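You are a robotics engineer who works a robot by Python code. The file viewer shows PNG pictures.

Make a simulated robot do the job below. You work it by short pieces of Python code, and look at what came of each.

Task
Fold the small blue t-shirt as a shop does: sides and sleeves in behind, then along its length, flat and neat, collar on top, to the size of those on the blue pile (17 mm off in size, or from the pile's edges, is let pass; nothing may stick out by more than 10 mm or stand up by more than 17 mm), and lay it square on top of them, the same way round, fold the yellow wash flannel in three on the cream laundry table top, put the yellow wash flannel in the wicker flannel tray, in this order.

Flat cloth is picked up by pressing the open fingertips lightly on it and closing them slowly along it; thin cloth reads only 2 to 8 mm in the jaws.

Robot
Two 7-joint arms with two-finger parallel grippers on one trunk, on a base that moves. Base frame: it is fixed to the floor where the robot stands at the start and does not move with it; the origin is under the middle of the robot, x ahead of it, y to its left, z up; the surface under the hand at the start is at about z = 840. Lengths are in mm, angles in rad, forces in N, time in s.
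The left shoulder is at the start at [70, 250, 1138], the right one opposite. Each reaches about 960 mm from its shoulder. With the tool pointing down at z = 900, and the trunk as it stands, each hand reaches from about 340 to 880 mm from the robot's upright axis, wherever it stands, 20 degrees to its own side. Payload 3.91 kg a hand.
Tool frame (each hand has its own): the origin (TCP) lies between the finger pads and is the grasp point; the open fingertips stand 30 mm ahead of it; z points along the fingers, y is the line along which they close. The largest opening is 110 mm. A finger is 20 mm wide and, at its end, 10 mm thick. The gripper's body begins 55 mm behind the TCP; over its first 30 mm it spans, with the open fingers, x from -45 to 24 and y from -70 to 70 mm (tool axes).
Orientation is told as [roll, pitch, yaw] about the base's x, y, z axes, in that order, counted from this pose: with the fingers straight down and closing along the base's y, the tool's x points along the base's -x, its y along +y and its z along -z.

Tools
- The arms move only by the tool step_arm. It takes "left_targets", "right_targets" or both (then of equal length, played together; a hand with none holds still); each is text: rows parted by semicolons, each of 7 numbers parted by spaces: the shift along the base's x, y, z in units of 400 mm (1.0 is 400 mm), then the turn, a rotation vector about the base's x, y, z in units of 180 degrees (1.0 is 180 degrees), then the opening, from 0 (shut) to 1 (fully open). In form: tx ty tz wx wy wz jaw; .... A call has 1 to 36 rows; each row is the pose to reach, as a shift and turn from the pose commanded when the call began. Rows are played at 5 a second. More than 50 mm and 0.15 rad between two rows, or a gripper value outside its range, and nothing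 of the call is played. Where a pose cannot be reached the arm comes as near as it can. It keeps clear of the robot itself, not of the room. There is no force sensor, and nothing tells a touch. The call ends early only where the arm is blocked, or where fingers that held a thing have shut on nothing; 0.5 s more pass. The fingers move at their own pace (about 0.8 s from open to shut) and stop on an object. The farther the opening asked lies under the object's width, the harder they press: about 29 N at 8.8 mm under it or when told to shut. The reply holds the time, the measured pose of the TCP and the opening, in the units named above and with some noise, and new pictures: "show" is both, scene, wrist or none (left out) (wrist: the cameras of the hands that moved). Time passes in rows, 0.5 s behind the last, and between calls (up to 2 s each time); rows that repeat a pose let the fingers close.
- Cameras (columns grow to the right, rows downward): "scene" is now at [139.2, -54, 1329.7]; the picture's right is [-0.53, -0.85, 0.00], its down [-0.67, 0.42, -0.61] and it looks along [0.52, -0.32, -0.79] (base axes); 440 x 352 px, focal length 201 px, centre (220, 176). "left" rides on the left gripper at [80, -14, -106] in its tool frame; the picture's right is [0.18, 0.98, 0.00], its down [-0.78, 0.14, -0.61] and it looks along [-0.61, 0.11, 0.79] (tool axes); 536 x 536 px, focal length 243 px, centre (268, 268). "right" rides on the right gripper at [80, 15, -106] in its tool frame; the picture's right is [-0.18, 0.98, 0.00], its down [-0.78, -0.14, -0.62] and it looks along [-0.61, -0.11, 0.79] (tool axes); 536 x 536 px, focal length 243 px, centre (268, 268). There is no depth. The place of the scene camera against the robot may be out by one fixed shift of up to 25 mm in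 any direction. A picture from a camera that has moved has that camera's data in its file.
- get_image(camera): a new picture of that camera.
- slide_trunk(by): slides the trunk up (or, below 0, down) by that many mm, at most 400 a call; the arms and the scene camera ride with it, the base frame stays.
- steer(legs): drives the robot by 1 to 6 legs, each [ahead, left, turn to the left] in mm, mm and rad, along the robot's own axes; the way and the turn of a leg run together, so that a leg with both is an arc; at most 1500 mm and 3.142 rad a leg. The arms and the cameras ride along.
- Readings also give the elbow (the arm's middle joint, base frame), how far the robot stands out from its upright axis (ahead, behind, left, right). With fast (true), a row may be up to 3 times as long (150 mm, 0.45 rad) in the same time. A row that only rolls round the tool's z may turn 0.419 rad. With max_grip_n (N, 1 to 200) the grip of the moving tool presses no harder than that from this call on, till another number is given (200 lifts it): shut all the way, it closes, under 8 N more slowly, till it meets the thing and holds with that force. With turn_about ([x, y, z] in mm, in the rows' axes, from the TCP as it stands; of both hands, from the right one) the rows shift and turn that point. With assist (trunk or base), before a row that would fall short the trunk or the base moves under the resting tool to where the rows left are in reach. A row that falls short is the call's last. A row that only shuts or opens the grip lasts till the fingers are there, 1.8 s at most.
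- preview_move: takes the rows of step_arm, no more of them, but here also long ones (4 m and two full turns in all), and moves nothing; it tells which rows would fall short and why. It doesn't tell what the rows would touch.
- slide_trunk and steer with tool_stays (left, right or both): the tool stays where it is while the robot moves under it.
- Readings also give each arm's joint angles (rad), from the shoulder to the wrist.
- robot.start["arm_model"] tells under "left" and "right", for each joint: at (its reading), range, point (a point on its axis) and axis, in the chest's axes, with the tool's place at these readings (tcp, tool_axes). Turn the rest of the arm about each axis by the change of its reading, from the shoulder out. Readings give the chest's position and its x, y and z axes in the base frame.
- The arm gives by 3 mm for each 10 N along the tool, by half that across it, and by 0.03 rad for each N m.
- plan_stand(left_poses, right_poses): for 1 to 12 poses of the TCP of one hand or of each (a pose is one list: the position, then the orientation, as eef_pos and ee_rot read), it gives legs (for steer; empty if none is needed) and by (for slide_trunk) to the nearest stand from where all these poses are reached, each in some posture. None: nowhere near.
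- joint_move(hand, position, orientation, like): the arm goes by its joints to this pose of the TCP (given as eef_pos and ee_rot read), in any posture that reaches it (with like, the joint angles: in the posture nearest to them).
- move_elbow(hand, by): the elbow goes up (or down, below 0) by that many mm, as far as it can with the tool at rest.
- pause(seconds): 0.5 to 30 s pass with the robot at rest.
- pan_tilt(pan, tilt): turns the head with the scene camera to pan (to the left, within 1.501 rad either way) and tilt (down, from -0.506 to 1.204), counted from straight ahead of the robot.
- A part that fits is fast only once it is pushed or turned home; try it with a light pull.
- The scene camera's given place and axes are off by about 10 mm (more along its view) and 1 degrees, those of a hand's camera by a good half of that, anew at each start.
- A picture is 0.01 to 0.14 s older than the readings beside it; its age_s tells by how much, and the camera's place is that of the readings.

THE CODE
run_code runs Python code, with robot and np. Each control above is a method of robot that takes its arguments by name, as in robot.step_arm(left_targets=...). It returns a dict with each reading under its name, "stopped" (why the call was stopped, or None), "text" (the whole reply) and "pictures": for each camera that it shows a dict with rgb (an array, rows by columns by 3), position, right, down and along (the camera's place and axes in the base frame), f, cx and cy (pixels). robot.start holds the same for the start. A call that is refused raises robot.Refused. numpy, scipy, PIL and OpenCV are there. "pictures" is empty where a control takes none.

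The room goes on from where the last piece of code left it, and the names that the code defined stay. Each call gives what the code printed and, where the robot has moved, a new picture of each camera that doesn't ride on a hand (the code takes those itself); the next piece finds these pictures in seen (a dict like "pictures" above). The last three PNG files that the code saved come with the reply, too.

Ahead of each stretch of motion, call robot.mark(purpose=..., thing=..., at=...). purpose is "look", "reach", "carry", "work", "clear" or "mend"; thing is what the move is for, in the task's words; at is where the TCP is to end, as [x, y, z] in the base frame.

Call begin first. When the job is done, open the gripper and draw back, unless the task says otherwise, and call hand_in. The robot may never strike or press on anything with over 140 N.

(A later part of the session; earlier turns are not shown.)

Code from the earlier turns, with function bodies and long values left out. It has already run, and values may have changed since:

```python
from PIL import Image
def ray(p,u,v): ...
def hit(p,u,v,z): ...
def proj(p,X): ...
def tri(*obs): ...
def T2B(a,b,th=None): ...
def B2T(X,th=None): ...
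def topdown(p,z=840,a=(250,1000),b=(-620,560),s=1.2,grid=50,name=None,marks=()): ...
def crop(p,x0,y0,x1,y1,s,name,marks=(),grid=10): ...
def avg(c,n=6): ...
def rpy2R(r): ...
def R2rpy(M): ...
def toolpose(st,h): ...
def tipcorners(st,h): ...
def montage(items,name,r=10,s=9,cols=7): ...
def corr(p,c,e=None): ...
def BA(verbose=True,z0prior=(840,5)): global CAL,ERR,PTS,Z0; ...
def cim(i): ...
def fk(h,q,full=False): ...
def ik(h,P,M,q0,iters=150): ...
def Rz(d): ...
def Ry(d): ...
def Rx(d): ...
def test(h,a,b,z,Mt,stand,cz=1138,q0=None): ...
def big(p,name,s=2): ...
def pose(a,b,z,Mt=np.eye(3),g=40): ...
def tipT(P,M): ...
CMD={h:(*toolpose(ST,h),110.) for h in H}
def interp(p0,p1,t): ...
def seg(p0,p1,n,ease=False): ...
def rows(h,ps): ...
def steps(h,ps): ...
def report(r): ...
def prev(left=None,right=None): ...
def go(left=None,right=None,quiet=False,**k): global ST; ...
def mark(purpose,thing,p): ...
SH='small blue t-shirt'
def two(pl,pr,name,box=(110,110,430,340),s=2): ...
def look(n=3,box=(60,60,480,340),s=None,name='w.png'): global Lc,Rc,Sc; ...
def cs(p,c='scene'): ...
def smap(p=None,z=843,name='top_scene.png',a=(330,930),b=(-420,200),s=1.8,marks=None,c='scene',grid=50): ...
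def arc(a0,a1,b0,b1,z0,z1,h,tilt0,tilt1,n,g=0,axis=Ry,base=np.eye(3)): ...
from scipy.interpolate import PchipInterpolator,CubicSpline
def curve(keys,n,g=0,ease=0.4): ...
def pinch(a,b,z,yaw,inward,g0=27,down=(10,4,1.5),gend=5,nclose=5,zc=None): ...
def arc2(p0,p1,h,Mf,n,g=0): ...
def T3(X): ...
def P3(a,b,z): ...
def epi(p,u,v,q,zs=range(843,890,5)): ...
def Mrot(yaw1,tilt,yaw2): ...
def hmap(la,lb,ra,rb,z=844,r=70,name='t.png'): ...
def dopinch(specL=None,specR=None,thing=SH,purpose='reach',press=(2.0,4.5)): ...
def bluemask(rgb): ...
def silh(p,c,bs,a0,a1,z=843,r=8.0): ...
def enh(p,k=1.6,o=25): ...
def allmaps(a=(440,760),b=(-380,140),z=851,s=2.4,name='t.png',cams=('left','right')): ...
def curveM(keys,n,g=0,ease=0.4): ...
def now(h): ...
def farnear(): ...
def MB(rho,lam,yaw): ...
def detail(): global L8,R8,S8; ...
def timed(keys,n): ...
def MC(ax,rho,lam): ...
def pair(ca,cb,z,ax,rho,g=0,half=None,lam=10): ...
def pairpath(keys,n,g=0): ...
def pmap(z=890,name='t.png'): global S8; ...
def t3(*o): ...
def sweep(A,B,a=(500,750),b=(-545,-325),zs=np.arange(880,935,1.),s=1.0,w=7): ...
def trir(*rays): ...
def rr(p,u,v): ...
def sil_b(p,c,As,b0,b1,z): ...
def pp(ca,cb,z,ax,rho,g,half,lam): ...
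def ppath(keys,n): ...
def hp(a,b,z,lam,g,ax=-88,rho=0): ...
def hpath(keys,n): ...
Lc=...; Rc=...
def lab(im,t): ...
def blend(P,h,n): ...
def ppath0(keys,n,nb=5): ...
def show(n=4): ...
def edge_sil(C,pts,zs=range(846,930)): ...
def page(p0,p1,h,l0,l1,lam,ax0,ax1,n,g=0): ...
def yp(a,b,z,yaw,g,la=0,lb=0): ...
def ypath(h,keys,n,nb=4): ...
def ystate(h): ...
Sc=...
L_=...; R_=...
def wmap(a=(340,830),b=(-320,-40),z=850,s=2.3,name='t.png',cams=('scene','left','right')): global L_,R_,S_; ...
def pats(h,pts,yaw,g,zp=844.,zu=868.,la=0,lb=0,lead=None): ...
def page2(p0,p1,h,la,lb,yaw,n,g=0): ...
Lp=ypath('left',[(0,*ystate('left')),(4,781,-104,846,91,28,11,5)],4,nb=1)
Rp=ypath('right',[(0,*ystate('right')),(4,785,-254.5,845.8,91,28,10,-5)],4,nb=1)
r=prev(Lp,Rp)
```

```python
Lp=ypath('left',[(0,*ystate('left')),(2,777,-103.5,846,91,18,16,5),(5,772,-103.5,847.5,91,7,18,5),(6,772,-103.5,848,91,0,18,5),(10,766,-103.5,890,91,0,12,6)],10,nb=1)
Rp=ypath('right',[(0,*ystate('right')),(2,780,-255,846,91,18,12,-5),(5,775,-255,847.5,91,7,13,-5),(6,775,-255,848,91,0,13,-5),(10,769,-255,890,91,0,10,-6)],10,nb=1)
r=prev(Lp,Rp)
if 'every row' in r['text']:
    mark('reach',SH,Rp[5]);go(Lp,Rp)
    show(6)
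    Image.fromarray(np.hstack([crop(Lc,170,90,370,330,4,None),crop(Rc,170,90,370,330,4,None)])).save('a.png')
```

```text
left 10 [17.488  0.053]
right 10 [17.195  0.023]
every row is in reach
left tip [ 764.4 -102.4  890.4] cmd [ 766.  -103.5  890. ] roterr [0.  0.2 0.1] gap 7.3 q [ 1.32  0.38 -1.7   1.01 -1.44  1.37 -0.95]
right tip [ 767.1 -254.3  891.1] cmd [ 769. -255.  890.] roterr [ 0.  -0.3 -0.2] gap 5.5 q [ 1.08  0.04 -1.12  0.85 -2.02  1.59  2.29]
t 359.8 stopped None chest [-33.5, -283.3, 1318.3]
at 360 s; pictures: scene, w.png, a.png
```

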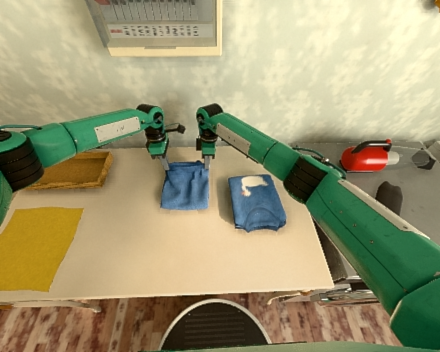

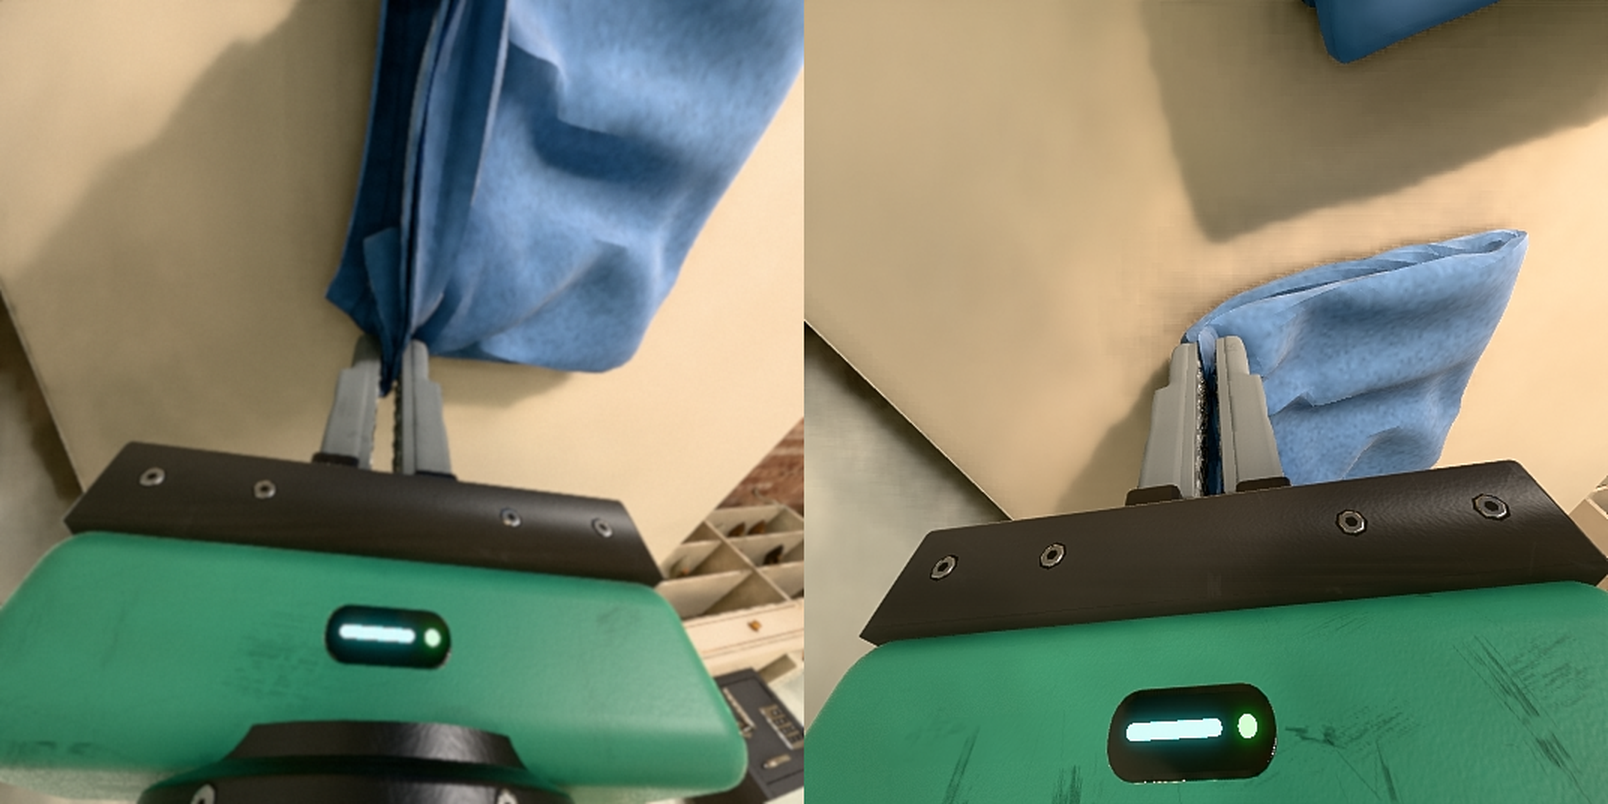

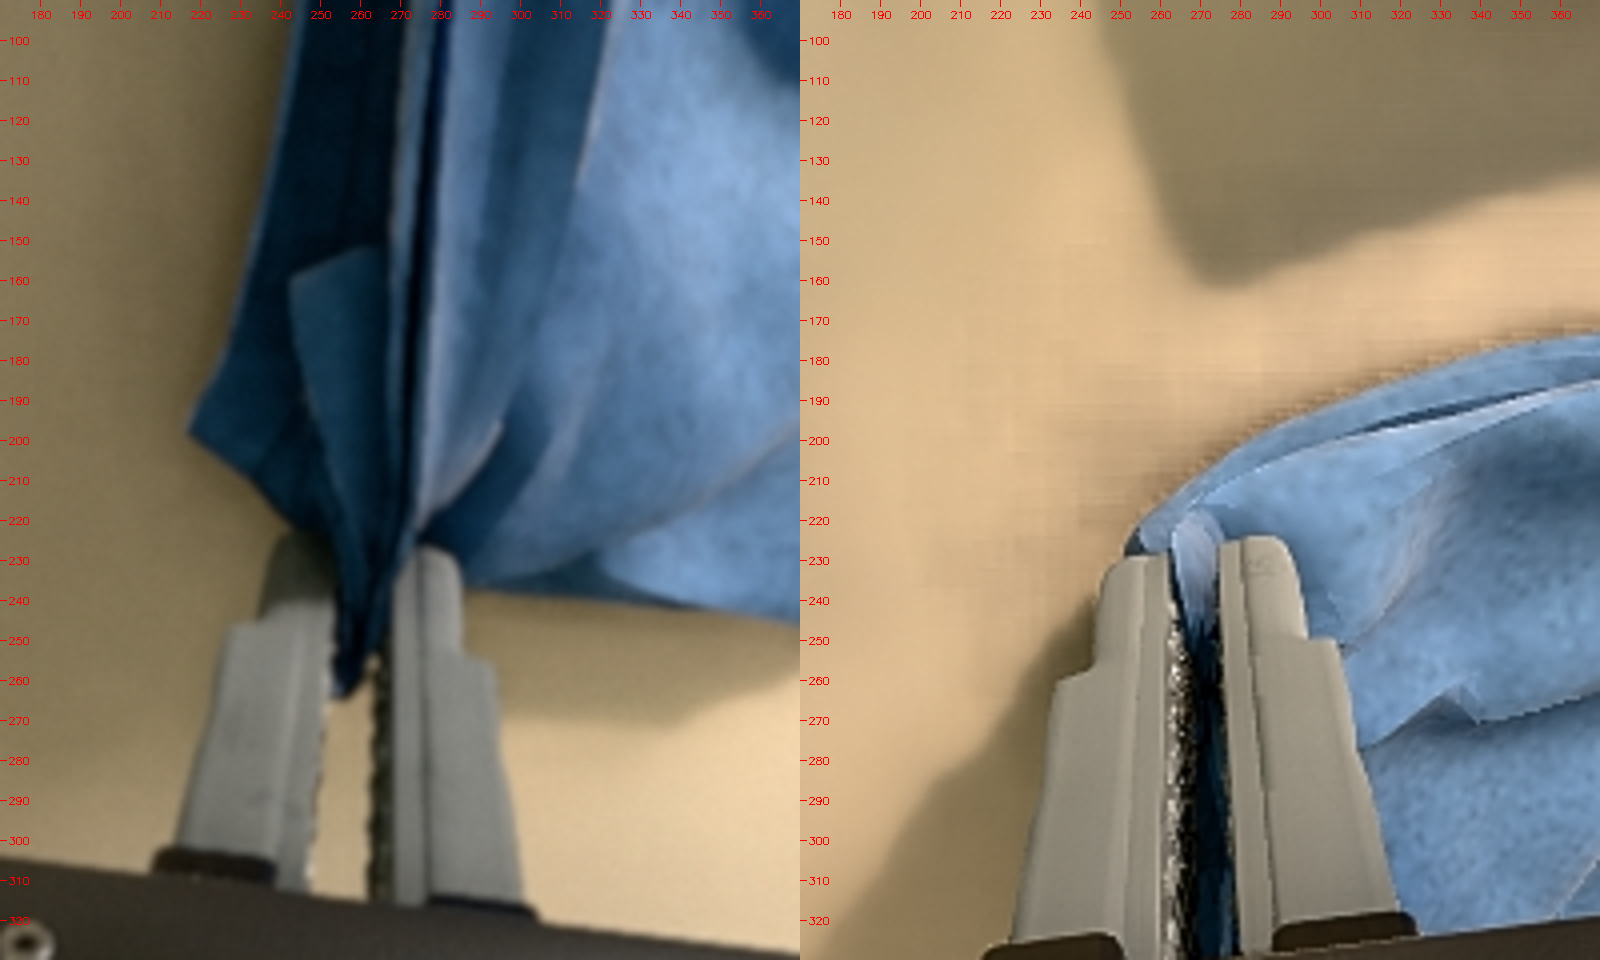

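```python
print(ystate('left'), ystate('right'))
show(4)
```

```text
(np.float64(766.0), np.float64(-103.5), np.float64(890.0), np.float64(91.0), 0.0, np.float64(12.0), np.float64(6.0)) (np.float64(769.0), np.float64(-255.0), np.float64(890.0), np.float64(91.0), 0.0, np.float64(10.0), np.float64(-6.0))
at 360 s; pictures: w.png
```

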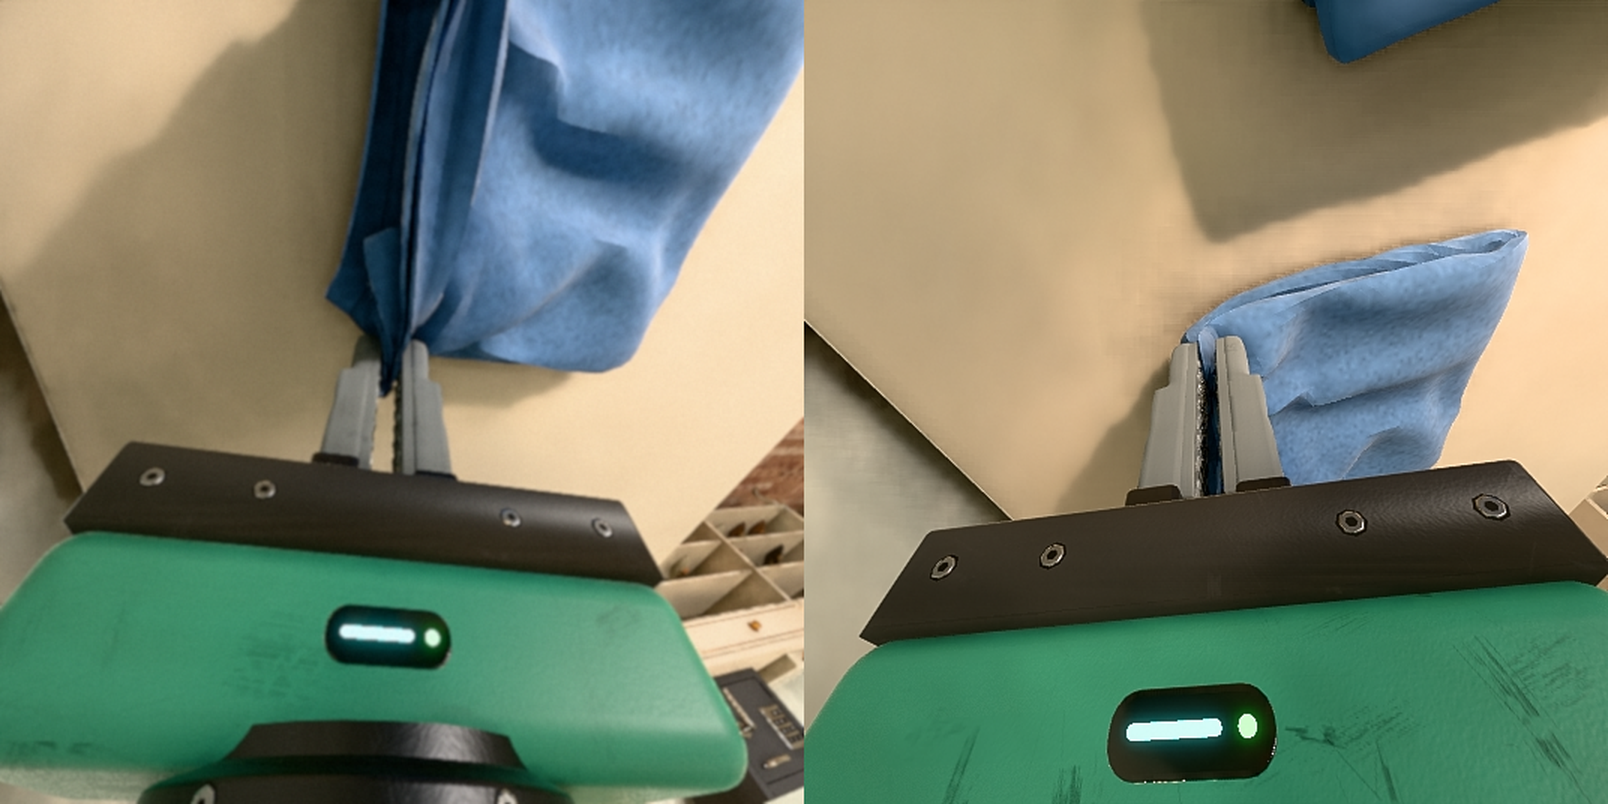

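```python
look(8)
a=Image.fromarray(Lc['rgb']).crop((180,0,440,300)).resize((780,900),Image.LANCZOS)
b=Image.fromarray(Rc['rgb']).crop((220,110,500,370)).resize((969,900),Image.LANCZOS)
Image.fromarray(np.hstack([np.array(a),np.array(b)])).save('w.png')
S_=cs(Sc)
uv=proj(S_,P3(720,-180,860)); print(uv)
u,v=int(uv[0]),int(uv[1])
Image.fromarray(Sc['rgb']).crop((u-70,v-60,u+110,v+60)).resize((1440,960),Image.LANCZOS).save('s.png')
```

```text
[188.03501754 180.20389819]
at 360 s; pictures: w.png, s.png
```

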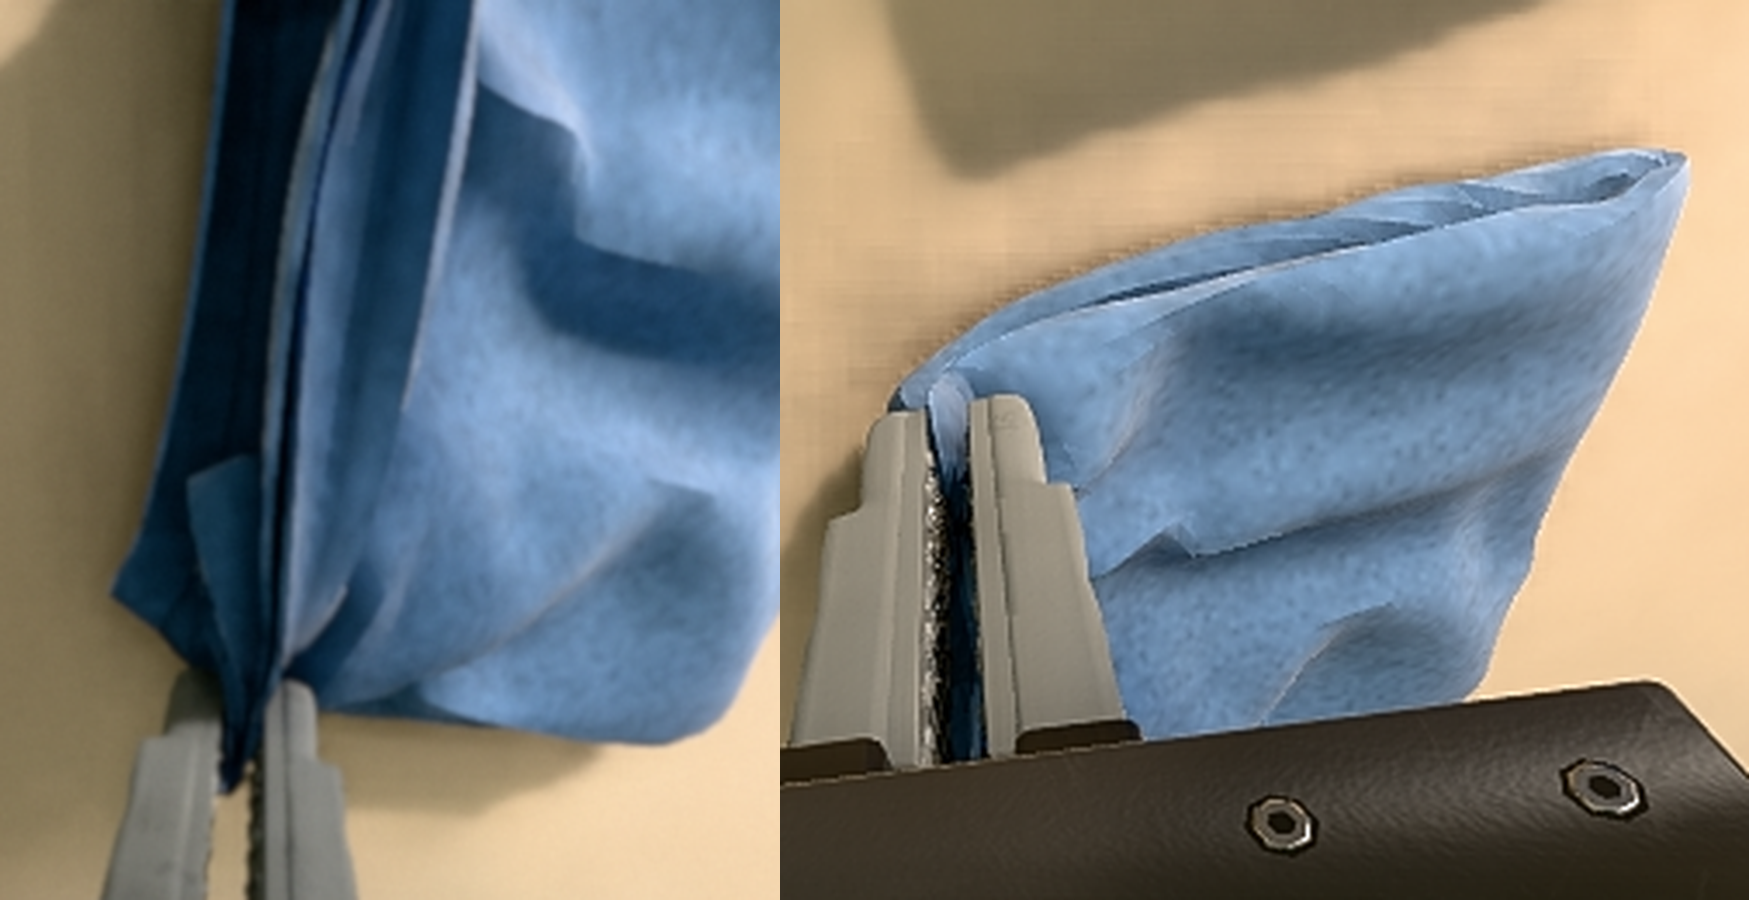

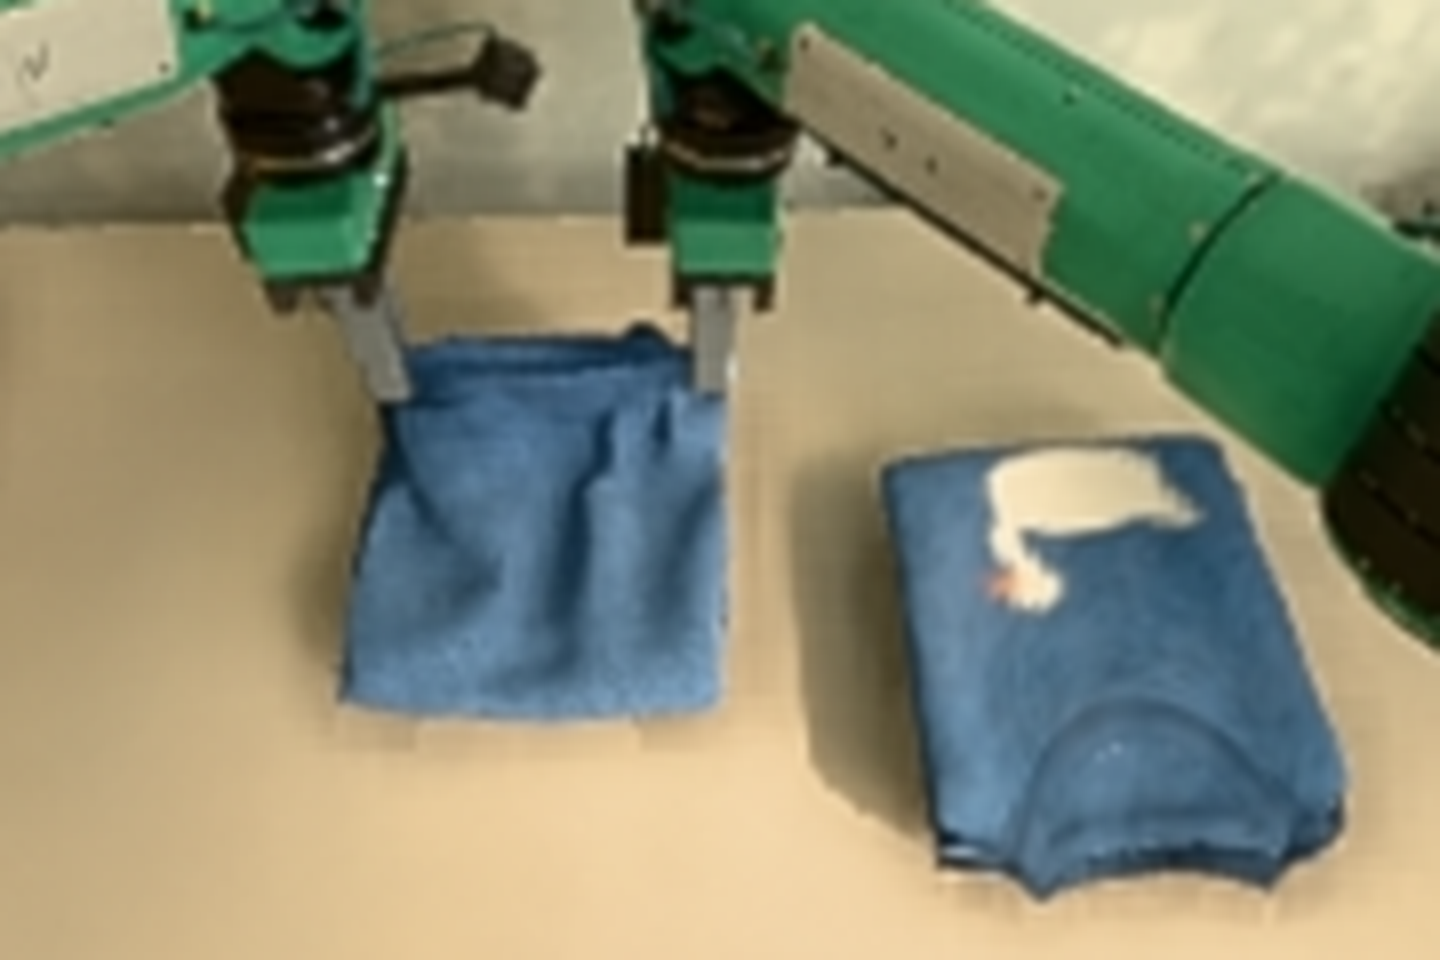

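```python
R_=cs(Rc,'right');L_=cs(Lc,'left')
for nm,(x,y) in dict(corner=(895,400),edge1=(985,320),edge2=(1100,265),edge3=(1200,235),fold=(1680,155)).items():
    u,v=220+(x-780)/3.4615,110+y/3.4615
    print(nm,[T3(hit(R_,u,v,z)).round(0) for z in (843,860,875,890)])
u,v=180+112/3,595/3
print('Lneck',[T3(hit(L_,u,v,z)).round(0) for z in (843,860,875,890,900)])
S_=cs(Sc)
x,y=645,328
us,vs=118+x/8,120+y/8
print('Sneck R',[T3(hit(S_,us,vs,z)).round(0) for z in (843,860,875,890,900)])
print(Lc['rgb'].shape)
Image.fromarray(Lc['rgb']).crop((180,0,440,140)).resize((1560,840),Image.LANCZOS).point(lambda p:int(255*(p/255)**0.6)).save('w.png')
```

```text
corner [array([ 776., -238.,  843.]), array([ 776., -249.,  860.]), array([ 776., -258.,  875.]), array([ 776., -268.,  890.])]
edge1 [array([ 752., -252.,  843.]), array([ 755., -261.,  860.]), array([ 758., -270.,  875.]), array([ 760., -278.,  890.])]
edge2 [array([ 726., -258.,  843.]), array([ 732., -267.,  860.]), array([ 736., -274.,  875.]), array([ 741., -282.,  890.])]
edge3 [array([ 704., -259.,  843.]), array([ 712., -268.,  860.]), array([ 718., -275.,  875.]), array([ 725., -283.,  890.])]
fold [array([ 590., -250.,  843.]), array([ 610., -259.,  860.]), array([ 627., -268.,  875.]), array([ 644., -276.,  890.])]
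Lneck [array([ 789., -110.,  843.]), array([ 791., -116.,  860.]), array([ 792., -120.,  875.]), array([ 793., -126.,  890.]), array([ 794., -129.,  900.])]
Sneck R [array([ 835., -217.,  843.]), array([ 820., -219.,  860.]), array([ 807., -221.,  875.]), array([ 794., -222.,  890.]), array([ 785., -223.,  900.])]
(536, 536, 3)
at 360 s; pictures: w.png
```

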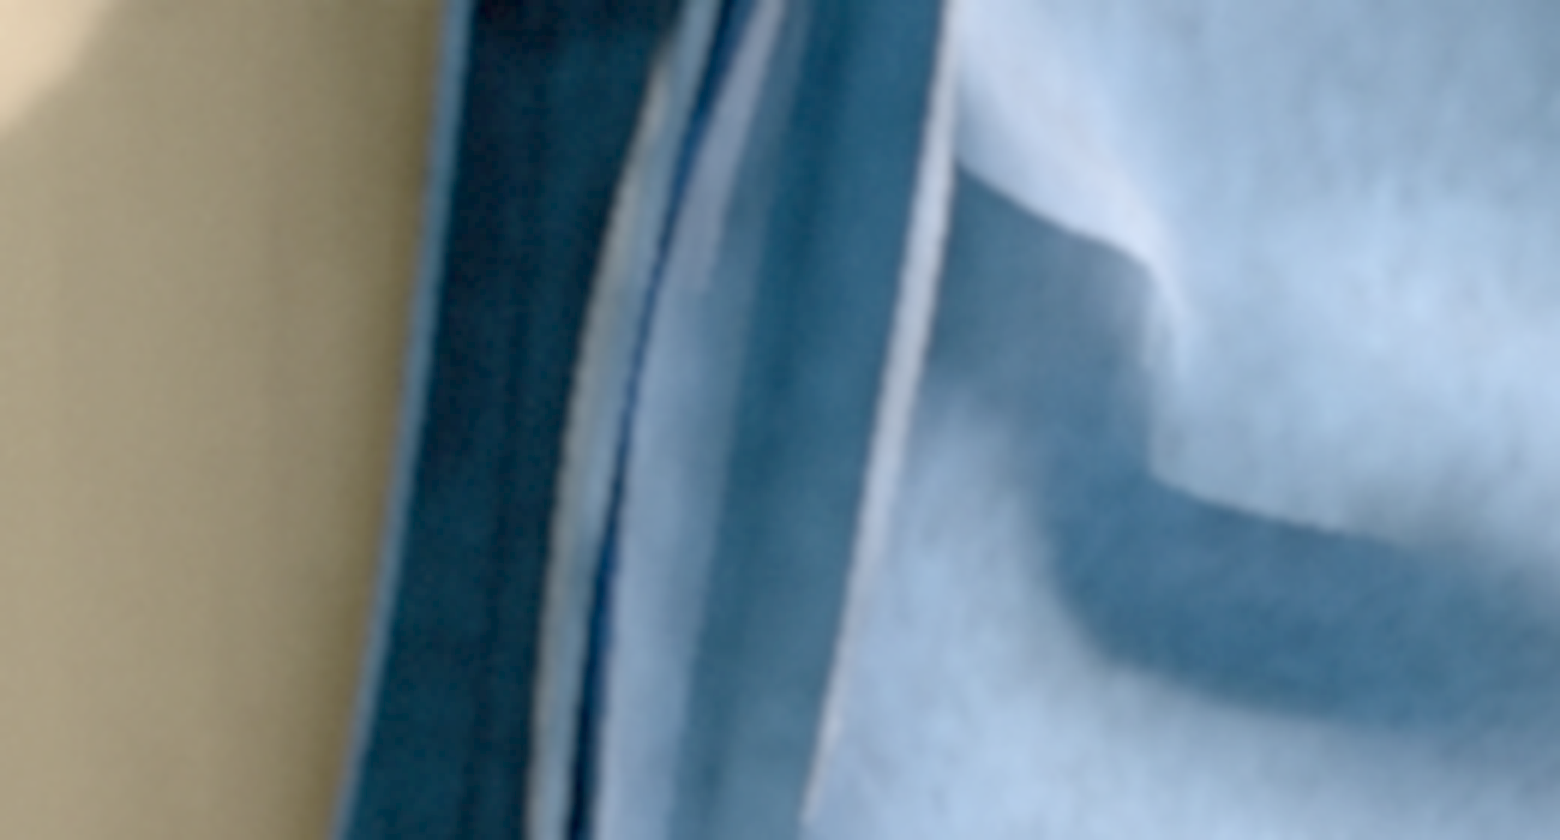

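```python
def pr(ca,cb,z,psi,la,g,half=75.75,da=1.5,dla=1.,lb=6.):
    c,s=np.cos(np.radians(psi)),np.sin(np.radians(psi));out=[]
    for sg in (1,-1):
        oa,ob=-sg*da,sg*half
        out.append(pose(ca+c*oa-s*ob,cb+s*oa+c*ob,z,Rz(psi)@Ry(la+sg*dla)@Rx(-sg*lb)@Rz(91),g))
    return out
def prpath(keys,n,nb=1):
    K=np.array(keys,float);f=PchipInterpolator(K[:,0],K[:,1:],axis=0)
    P=[pr(*v) for v in f(np.arange(0,n+1))]
    return blend([p[0] for p in P],'left',nb),blend([p[1] for p in P],'right',nb)
p=pr(767.5,-179.25,890,0,11,0)
for h,q in zip(('left','right'),p): print(np.abs(q[0]-CMD[h][0]).max(),np.abs(q[1]-CMD[h][1]).max())
Lp,Rp=prpath([(0,767.5,-179.25,890,0,11,0,75.75),(3,752,-179.25,922,0,12,0,76.25),(7,718,-179.25,962,0,12,0,76.75)],7)
r=prev(Lp,Rp)
if 'every row' in r['text']:
    mark('carry',SH,Lp[-1]);go(Lp,Rp);show(6)
    S_=cs(Sc);Image.fromarray(Sc['rgb']).crop((118,110,298,240)).resize((1440,1040),Image.LANCZOS).save('s.png')
```

```text
0.0 0.0
0.0 0.0
left 7 [13.929  0.008]
right 7 [13.929  0.008]
every row is in reach
left tip [ 714.9 -100.6  961.9] cmd [ 716.5 -102.5  962. ] roterr [ 0.2  0.4 -0.1] gap 7.3 q [ 1.43  0.52 -1.71  1.33 -1.4   1.43 -0.78]
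right tip [ 718.1 -254.2  963.2] cmd [ 719.5 -256.   962. ] roterr [-0.1 -0.1 -0.1] gap 5.5 q [ 1.07  0.14 -1.07  1.19 -1.98  1.76  2.49]
t 361.7 stopped None chest [-33.5, -283.2, 1318.2]
at 362 s; pictures: scene, w.png, s.png
```

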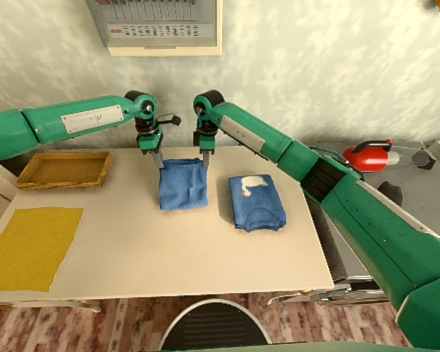

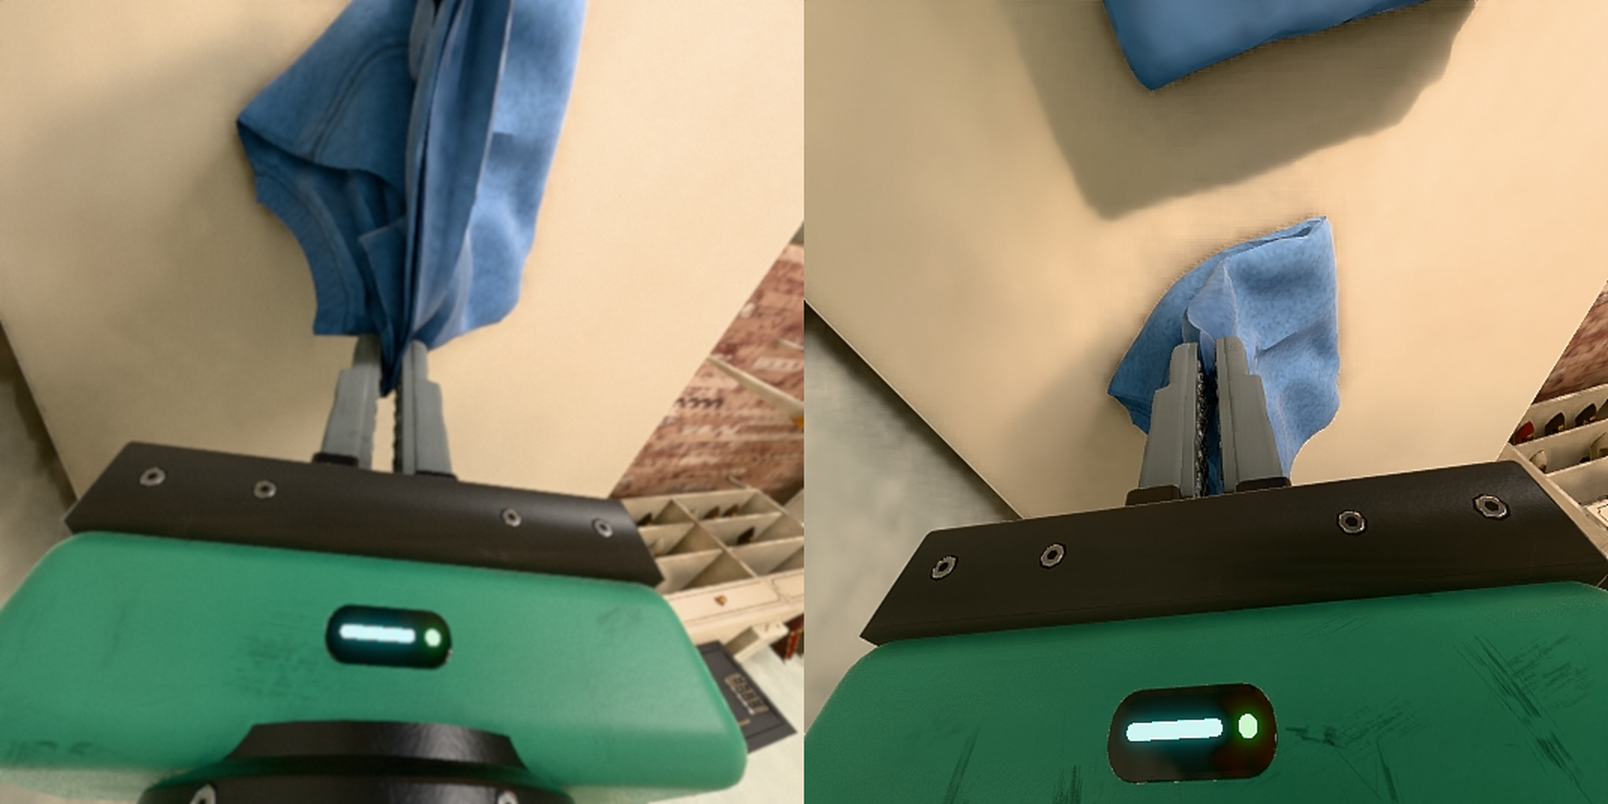

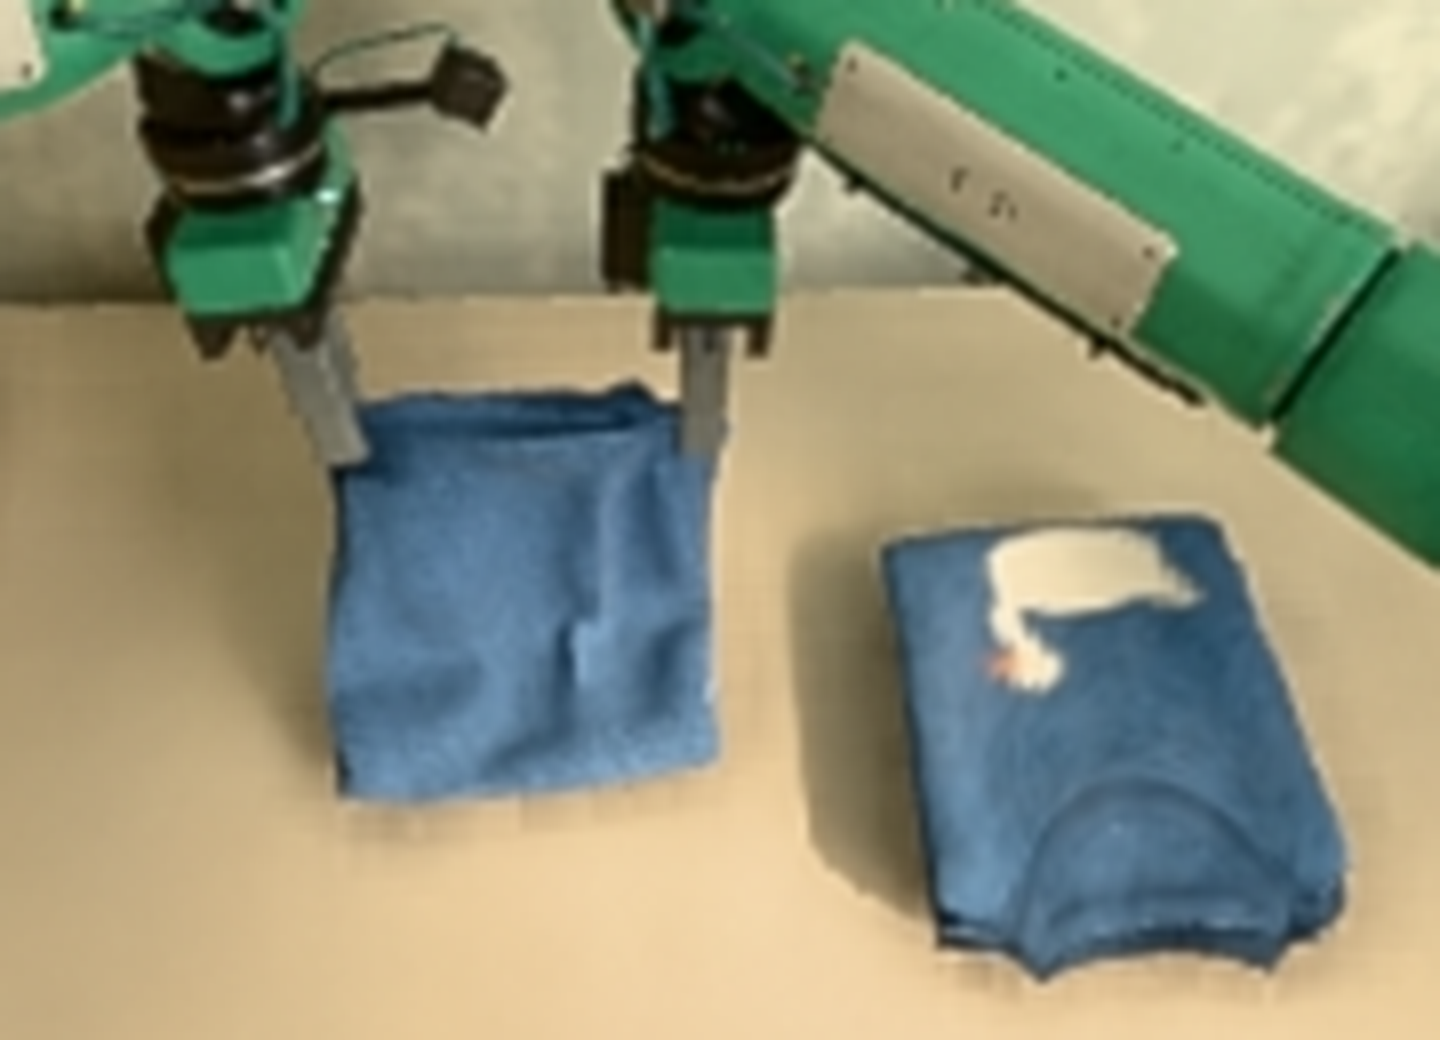

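```python
L_=cs(Lc,'left');R_=cs(Rc,'right');S_=cs(Sc)
a=Image.fromarray(Lc['rgb']).crop((140,0,400,280)).resize((836,900),Image.LANCZOS).point(lambda p:int(255*(p/255)**0.7))
b=Image.fromarray(Rc['rgb']).crop((180,120,380,335)).resize((837,900),Image.LANCZOS)
Image.fromarray(np.hstack([np.array(a),np.array(b)])).save('w.png')
print(t3((L_,237/1.5,125/1.5),(R_,(1108-804)/1.5,392/1.5)))
print(t3((L_,237/1.5,125/1.5),(S_,118+632/8,110+382/8)))
print(t3((L_,256/1.5,200/1.5),(S_,118+632/8,110+382/8)))
print(t3((R_,(1108-804)/1.5,392/1.5),(S_,118+632/8,110+382/8)))
```

```text
(array([ 786. , -171.6,  857.8]), [2.7, 2.7])
(array([ 780.4, -194.8,  920.5]), [24.0, 24.0])
(array([ 768.3, -185.8,  943.4]), [35.1, 35.1])
(array([ 773.7, -221.7,  927.5]), [3.8, 3.8])
at 362 s; pictures: w.png
```

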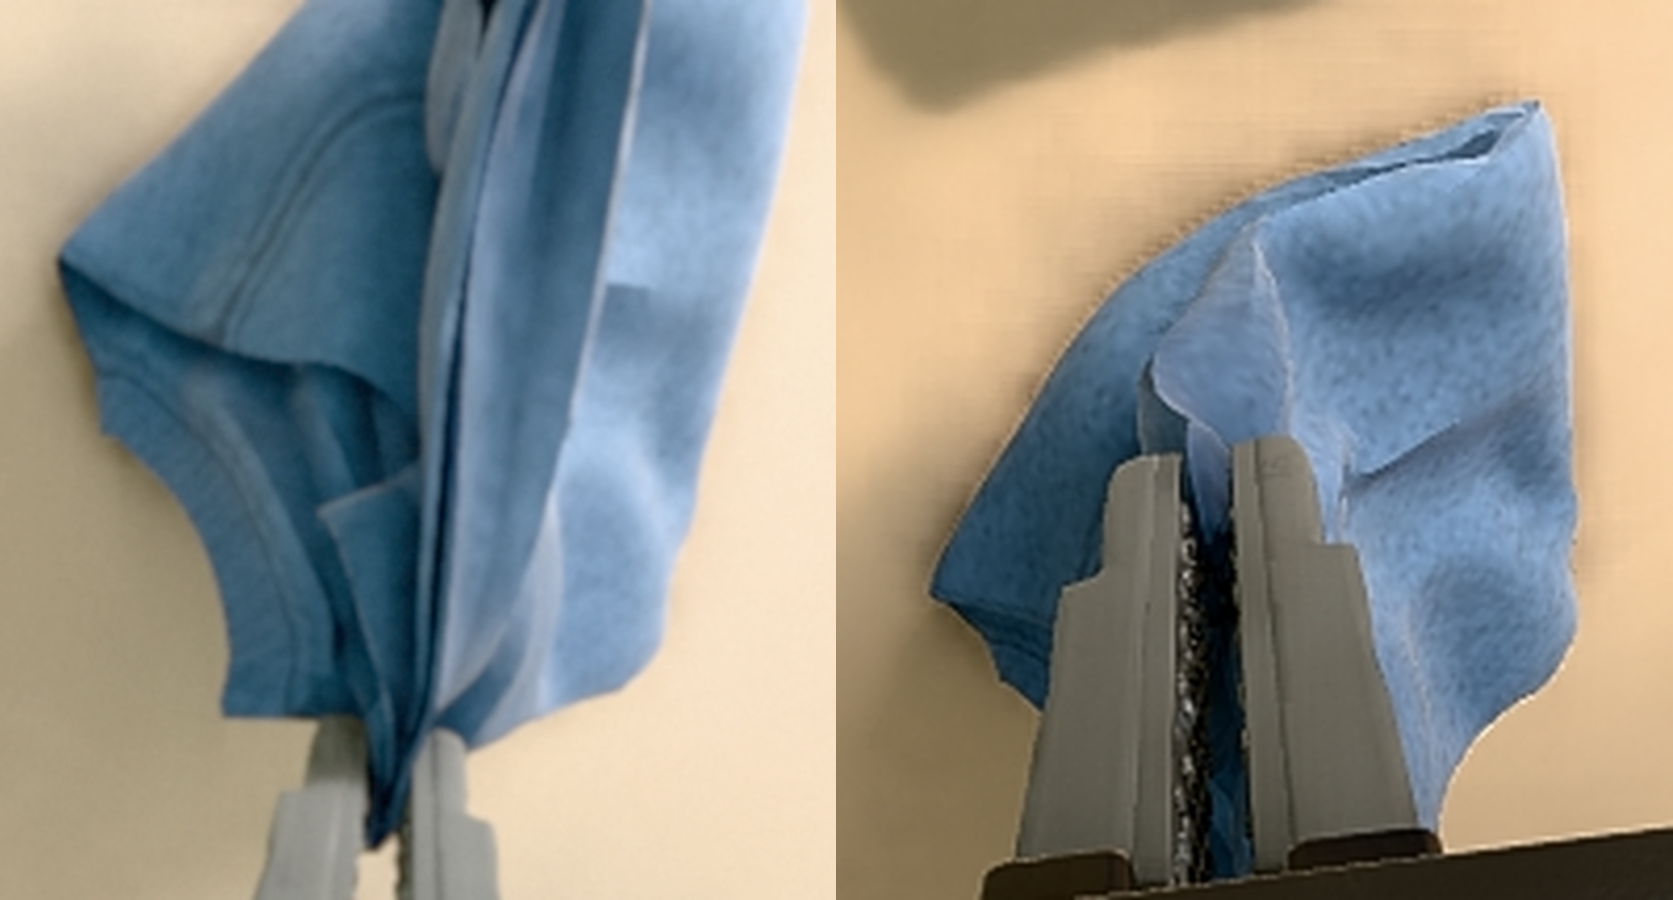

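```python
fr=lambda x,y:(180+(x-836)/4.185,120+y/4.186)
fl=lambda x,y:(140+x/3.215,y/3.214)
print('corner',t3((L_,*fl(60,260)),(R_,*fr(932,595))))
print('neckR',t3((L_,*fl(103,435)),(R_,*fr(1000,682))))
for p in [(1535,102),(1400,148),(1270,190),(1130,280),(1020,420),(932,595)]:
    print(p,[T3(hit(R_,*fr(*p),z)).round(0) for z in (845,865,885)])
for p in [(60,260),(103,435),(222,715),(330,0),(200,130)]:
    print('L',p,[T3(hit(L_,*fl(*p),z)).round(0) for z in (845,865,885,905,925,945)])
print(T3(L_['position']),T3(R_['position']),T3(S_['position']))
for p in [(345,797),(715,760),(632,382)]:
    print('S',p,[T3(hit(S_,118+p[0]/8,110+p[1]/8,z)).round(0) for z in (845,865,885,925,965)])
wmap(a=(560,860),b=(-320,-40),z=848,s=2.0)
```

```text
corner (array([ 785.2, -173.1,  861.4]), [2.7, 2.7])
neckR (array([ 776.7, -139.4,  865.6]), [3.1, 3.1])
(1535, 102) [array([ 615., -255.,  845.]), array([ 625., -262.,  865.]), array([ 635., -270.,  885.])]
(1400, 148) [array([ 648., -252.,  845.]), array([ 655., -260.,  865.]), array([ 662., -268.,  885.])]
(1270, 190) [array([ 680., -250.,  845.]), array([ 684., -258.,  865.]), array([ 689., -266.,  885.])]
(1130, 280) [array([ 716., -237.,  845.]), array([ 718., -246.,  865.]), array([ 719., -255.,  885.])]
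(1020, 420) [array([ 752., -208.,  845.]), array([ 750., -220.,  865.]), array([ 749., -231.,  885.])]
(932, 595) [array([ 792., -161.,  845.]), array([ 787., -176.,  865.]), array([ 782., -192.,  885.])]
L (60, 260) [array([ 784., -173.,  845.]), array([ 782., -173.,  865.]), array([ 780., -172.,  885.]), array([ 778., -172.,  905.]), array([ 776., -172.,  925.]), array([ 774., -172.,  945.])]
L (103, 435) [array([ 775., -136.,  845.]), array([ 774., -139.,  865.]), array([ 772., -142.,  885.]), array([ 771., -144.,  905.]), array([ 770., -147.,  925.]), array([ 768., -150.,  945.])]
L (222, 715) [array([738., -56., 845.]), array([740., -65., 865.]), array([741., -74., 885.]), array([743., -83., 905.]), array([744., -92., 925.]), array([ 746., -102.,  945.])]
L (330, 0) [array([ 726., -233.,  845.]), array([ 728., -228.,  865.]), array([ 731., -223.,  885.]), array([ 733., -218.,  905.]), array([ 736., -213.,  925.]), array([ 739., -208.,  945.])]
L (200, 130) [array([ 753., -204.,  845.]), array([ 753., -202.,  865.]), array([ 754., -199.,  885.]), array([ 754., -196.,  905.]), array([ 754., -194.,  925.]), array([ 755., -191.,  945.])]
[ 758.4 -171.  1099.2] [ 732.3 -343.  1079.7] [ 248.8 -288.  1510.4]
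S (345, 797) [array([600., -87., 845.]), array([590., -93., 865.]), array([579., -99., 885.]), array([ 558., -111.,  925.]), array([ 537., -123.,  965.])]
S (715, 760) [array([ 614., -257.,  845.]), array([ 603., -258.,  865.]), array([ 592., -258.,  885.]), array([ 570., -260.,  925.]), array([ 548., -262.,  965.])]
S (632, 382) [array([ 853., -210.,  845.]), array([ 835., -212.,  865.]), array([ 816., -214.,  885.]), array([ 780., -219.,  925.]), array([ 744., -224.,  965.])]
at 362 s; pictures: t.png
```

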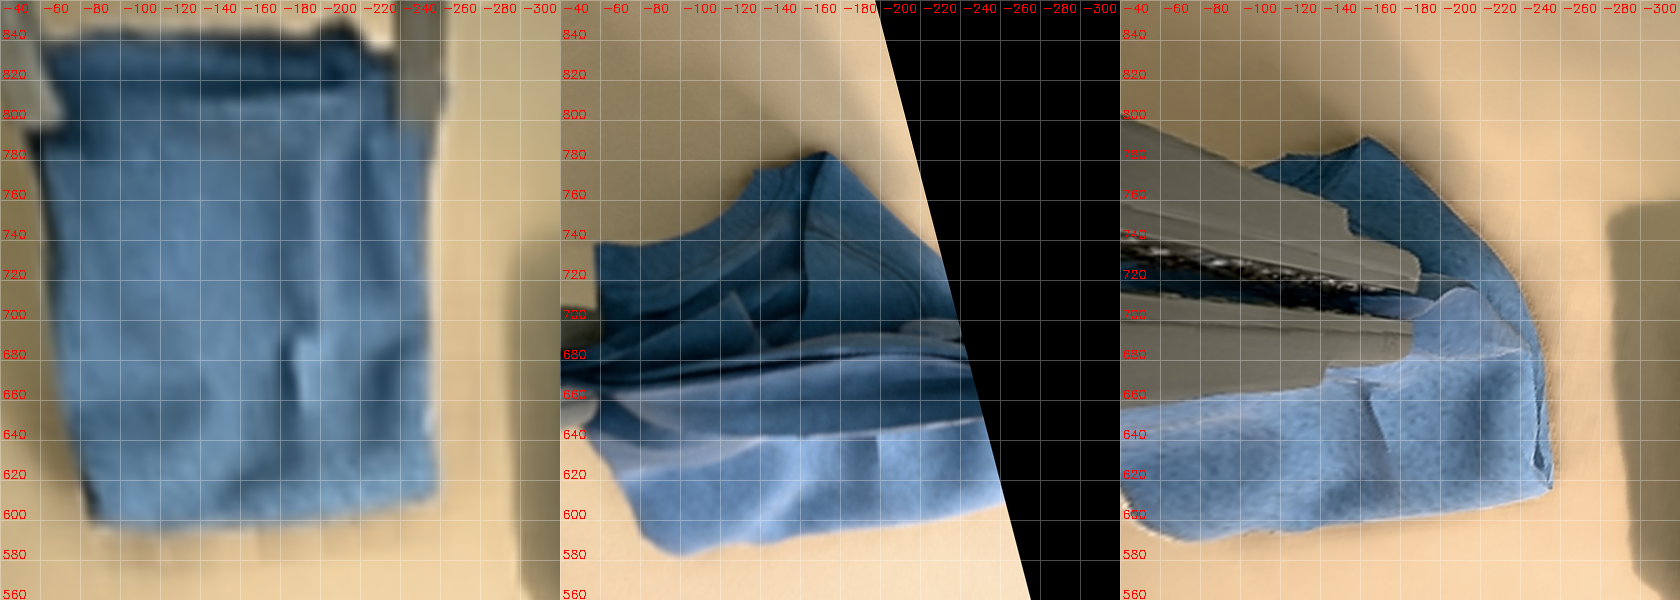

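```python
keys=[(0,718,-179.25,962,0,12,0,76.75,1.5,1,6),(4,722,-138,928,12,12,0,76.5,1.5,1,7),(8,727,-111,882,22,12,0,76,1.5,1,8)]
Lp,Rp=prpath(keys,8)
for p in (Lp[-1],Rp[-1]): print(tipT(p[0],p[1]).round(1))
r=prev(Lp,Rp)
if 'every row' in r['text']:
    mark('mend',SH,Rp[-1]);go(Lp,Rp);show(6)
    wmap(a=(540,860),b=(-300,20),z=848,s=1.7)
```

```text
[697.1 -41.1 882. ]
[ 756.9 -180.9  882. ]
left 8 [14.533  0.057]
right 8 [15.216  0.055]
every row is in reach
left tip [695.7 -39.6 883. ] cmd [697.1 -41.1 882. ] roterr [0.2 0.4 0. ] gap 7.3 q [ 1.3   0.68 -1.72  1.38 -1.45  1.21 -0.52]
right tip [ 755.2 -179.1  882.5] cmd [ 756.9 -180.9  882. ] roterr [ 0.1  0.1 -0.1] gap 5.2 q [ 1.14 -0.2  -1.18  0.52 -1.99  1.56  1.87]
t 364.7 stopped None chest [-32.8, -282.8, 1318.1]
at 365 s; pictures: scene, w.png, t.png
```

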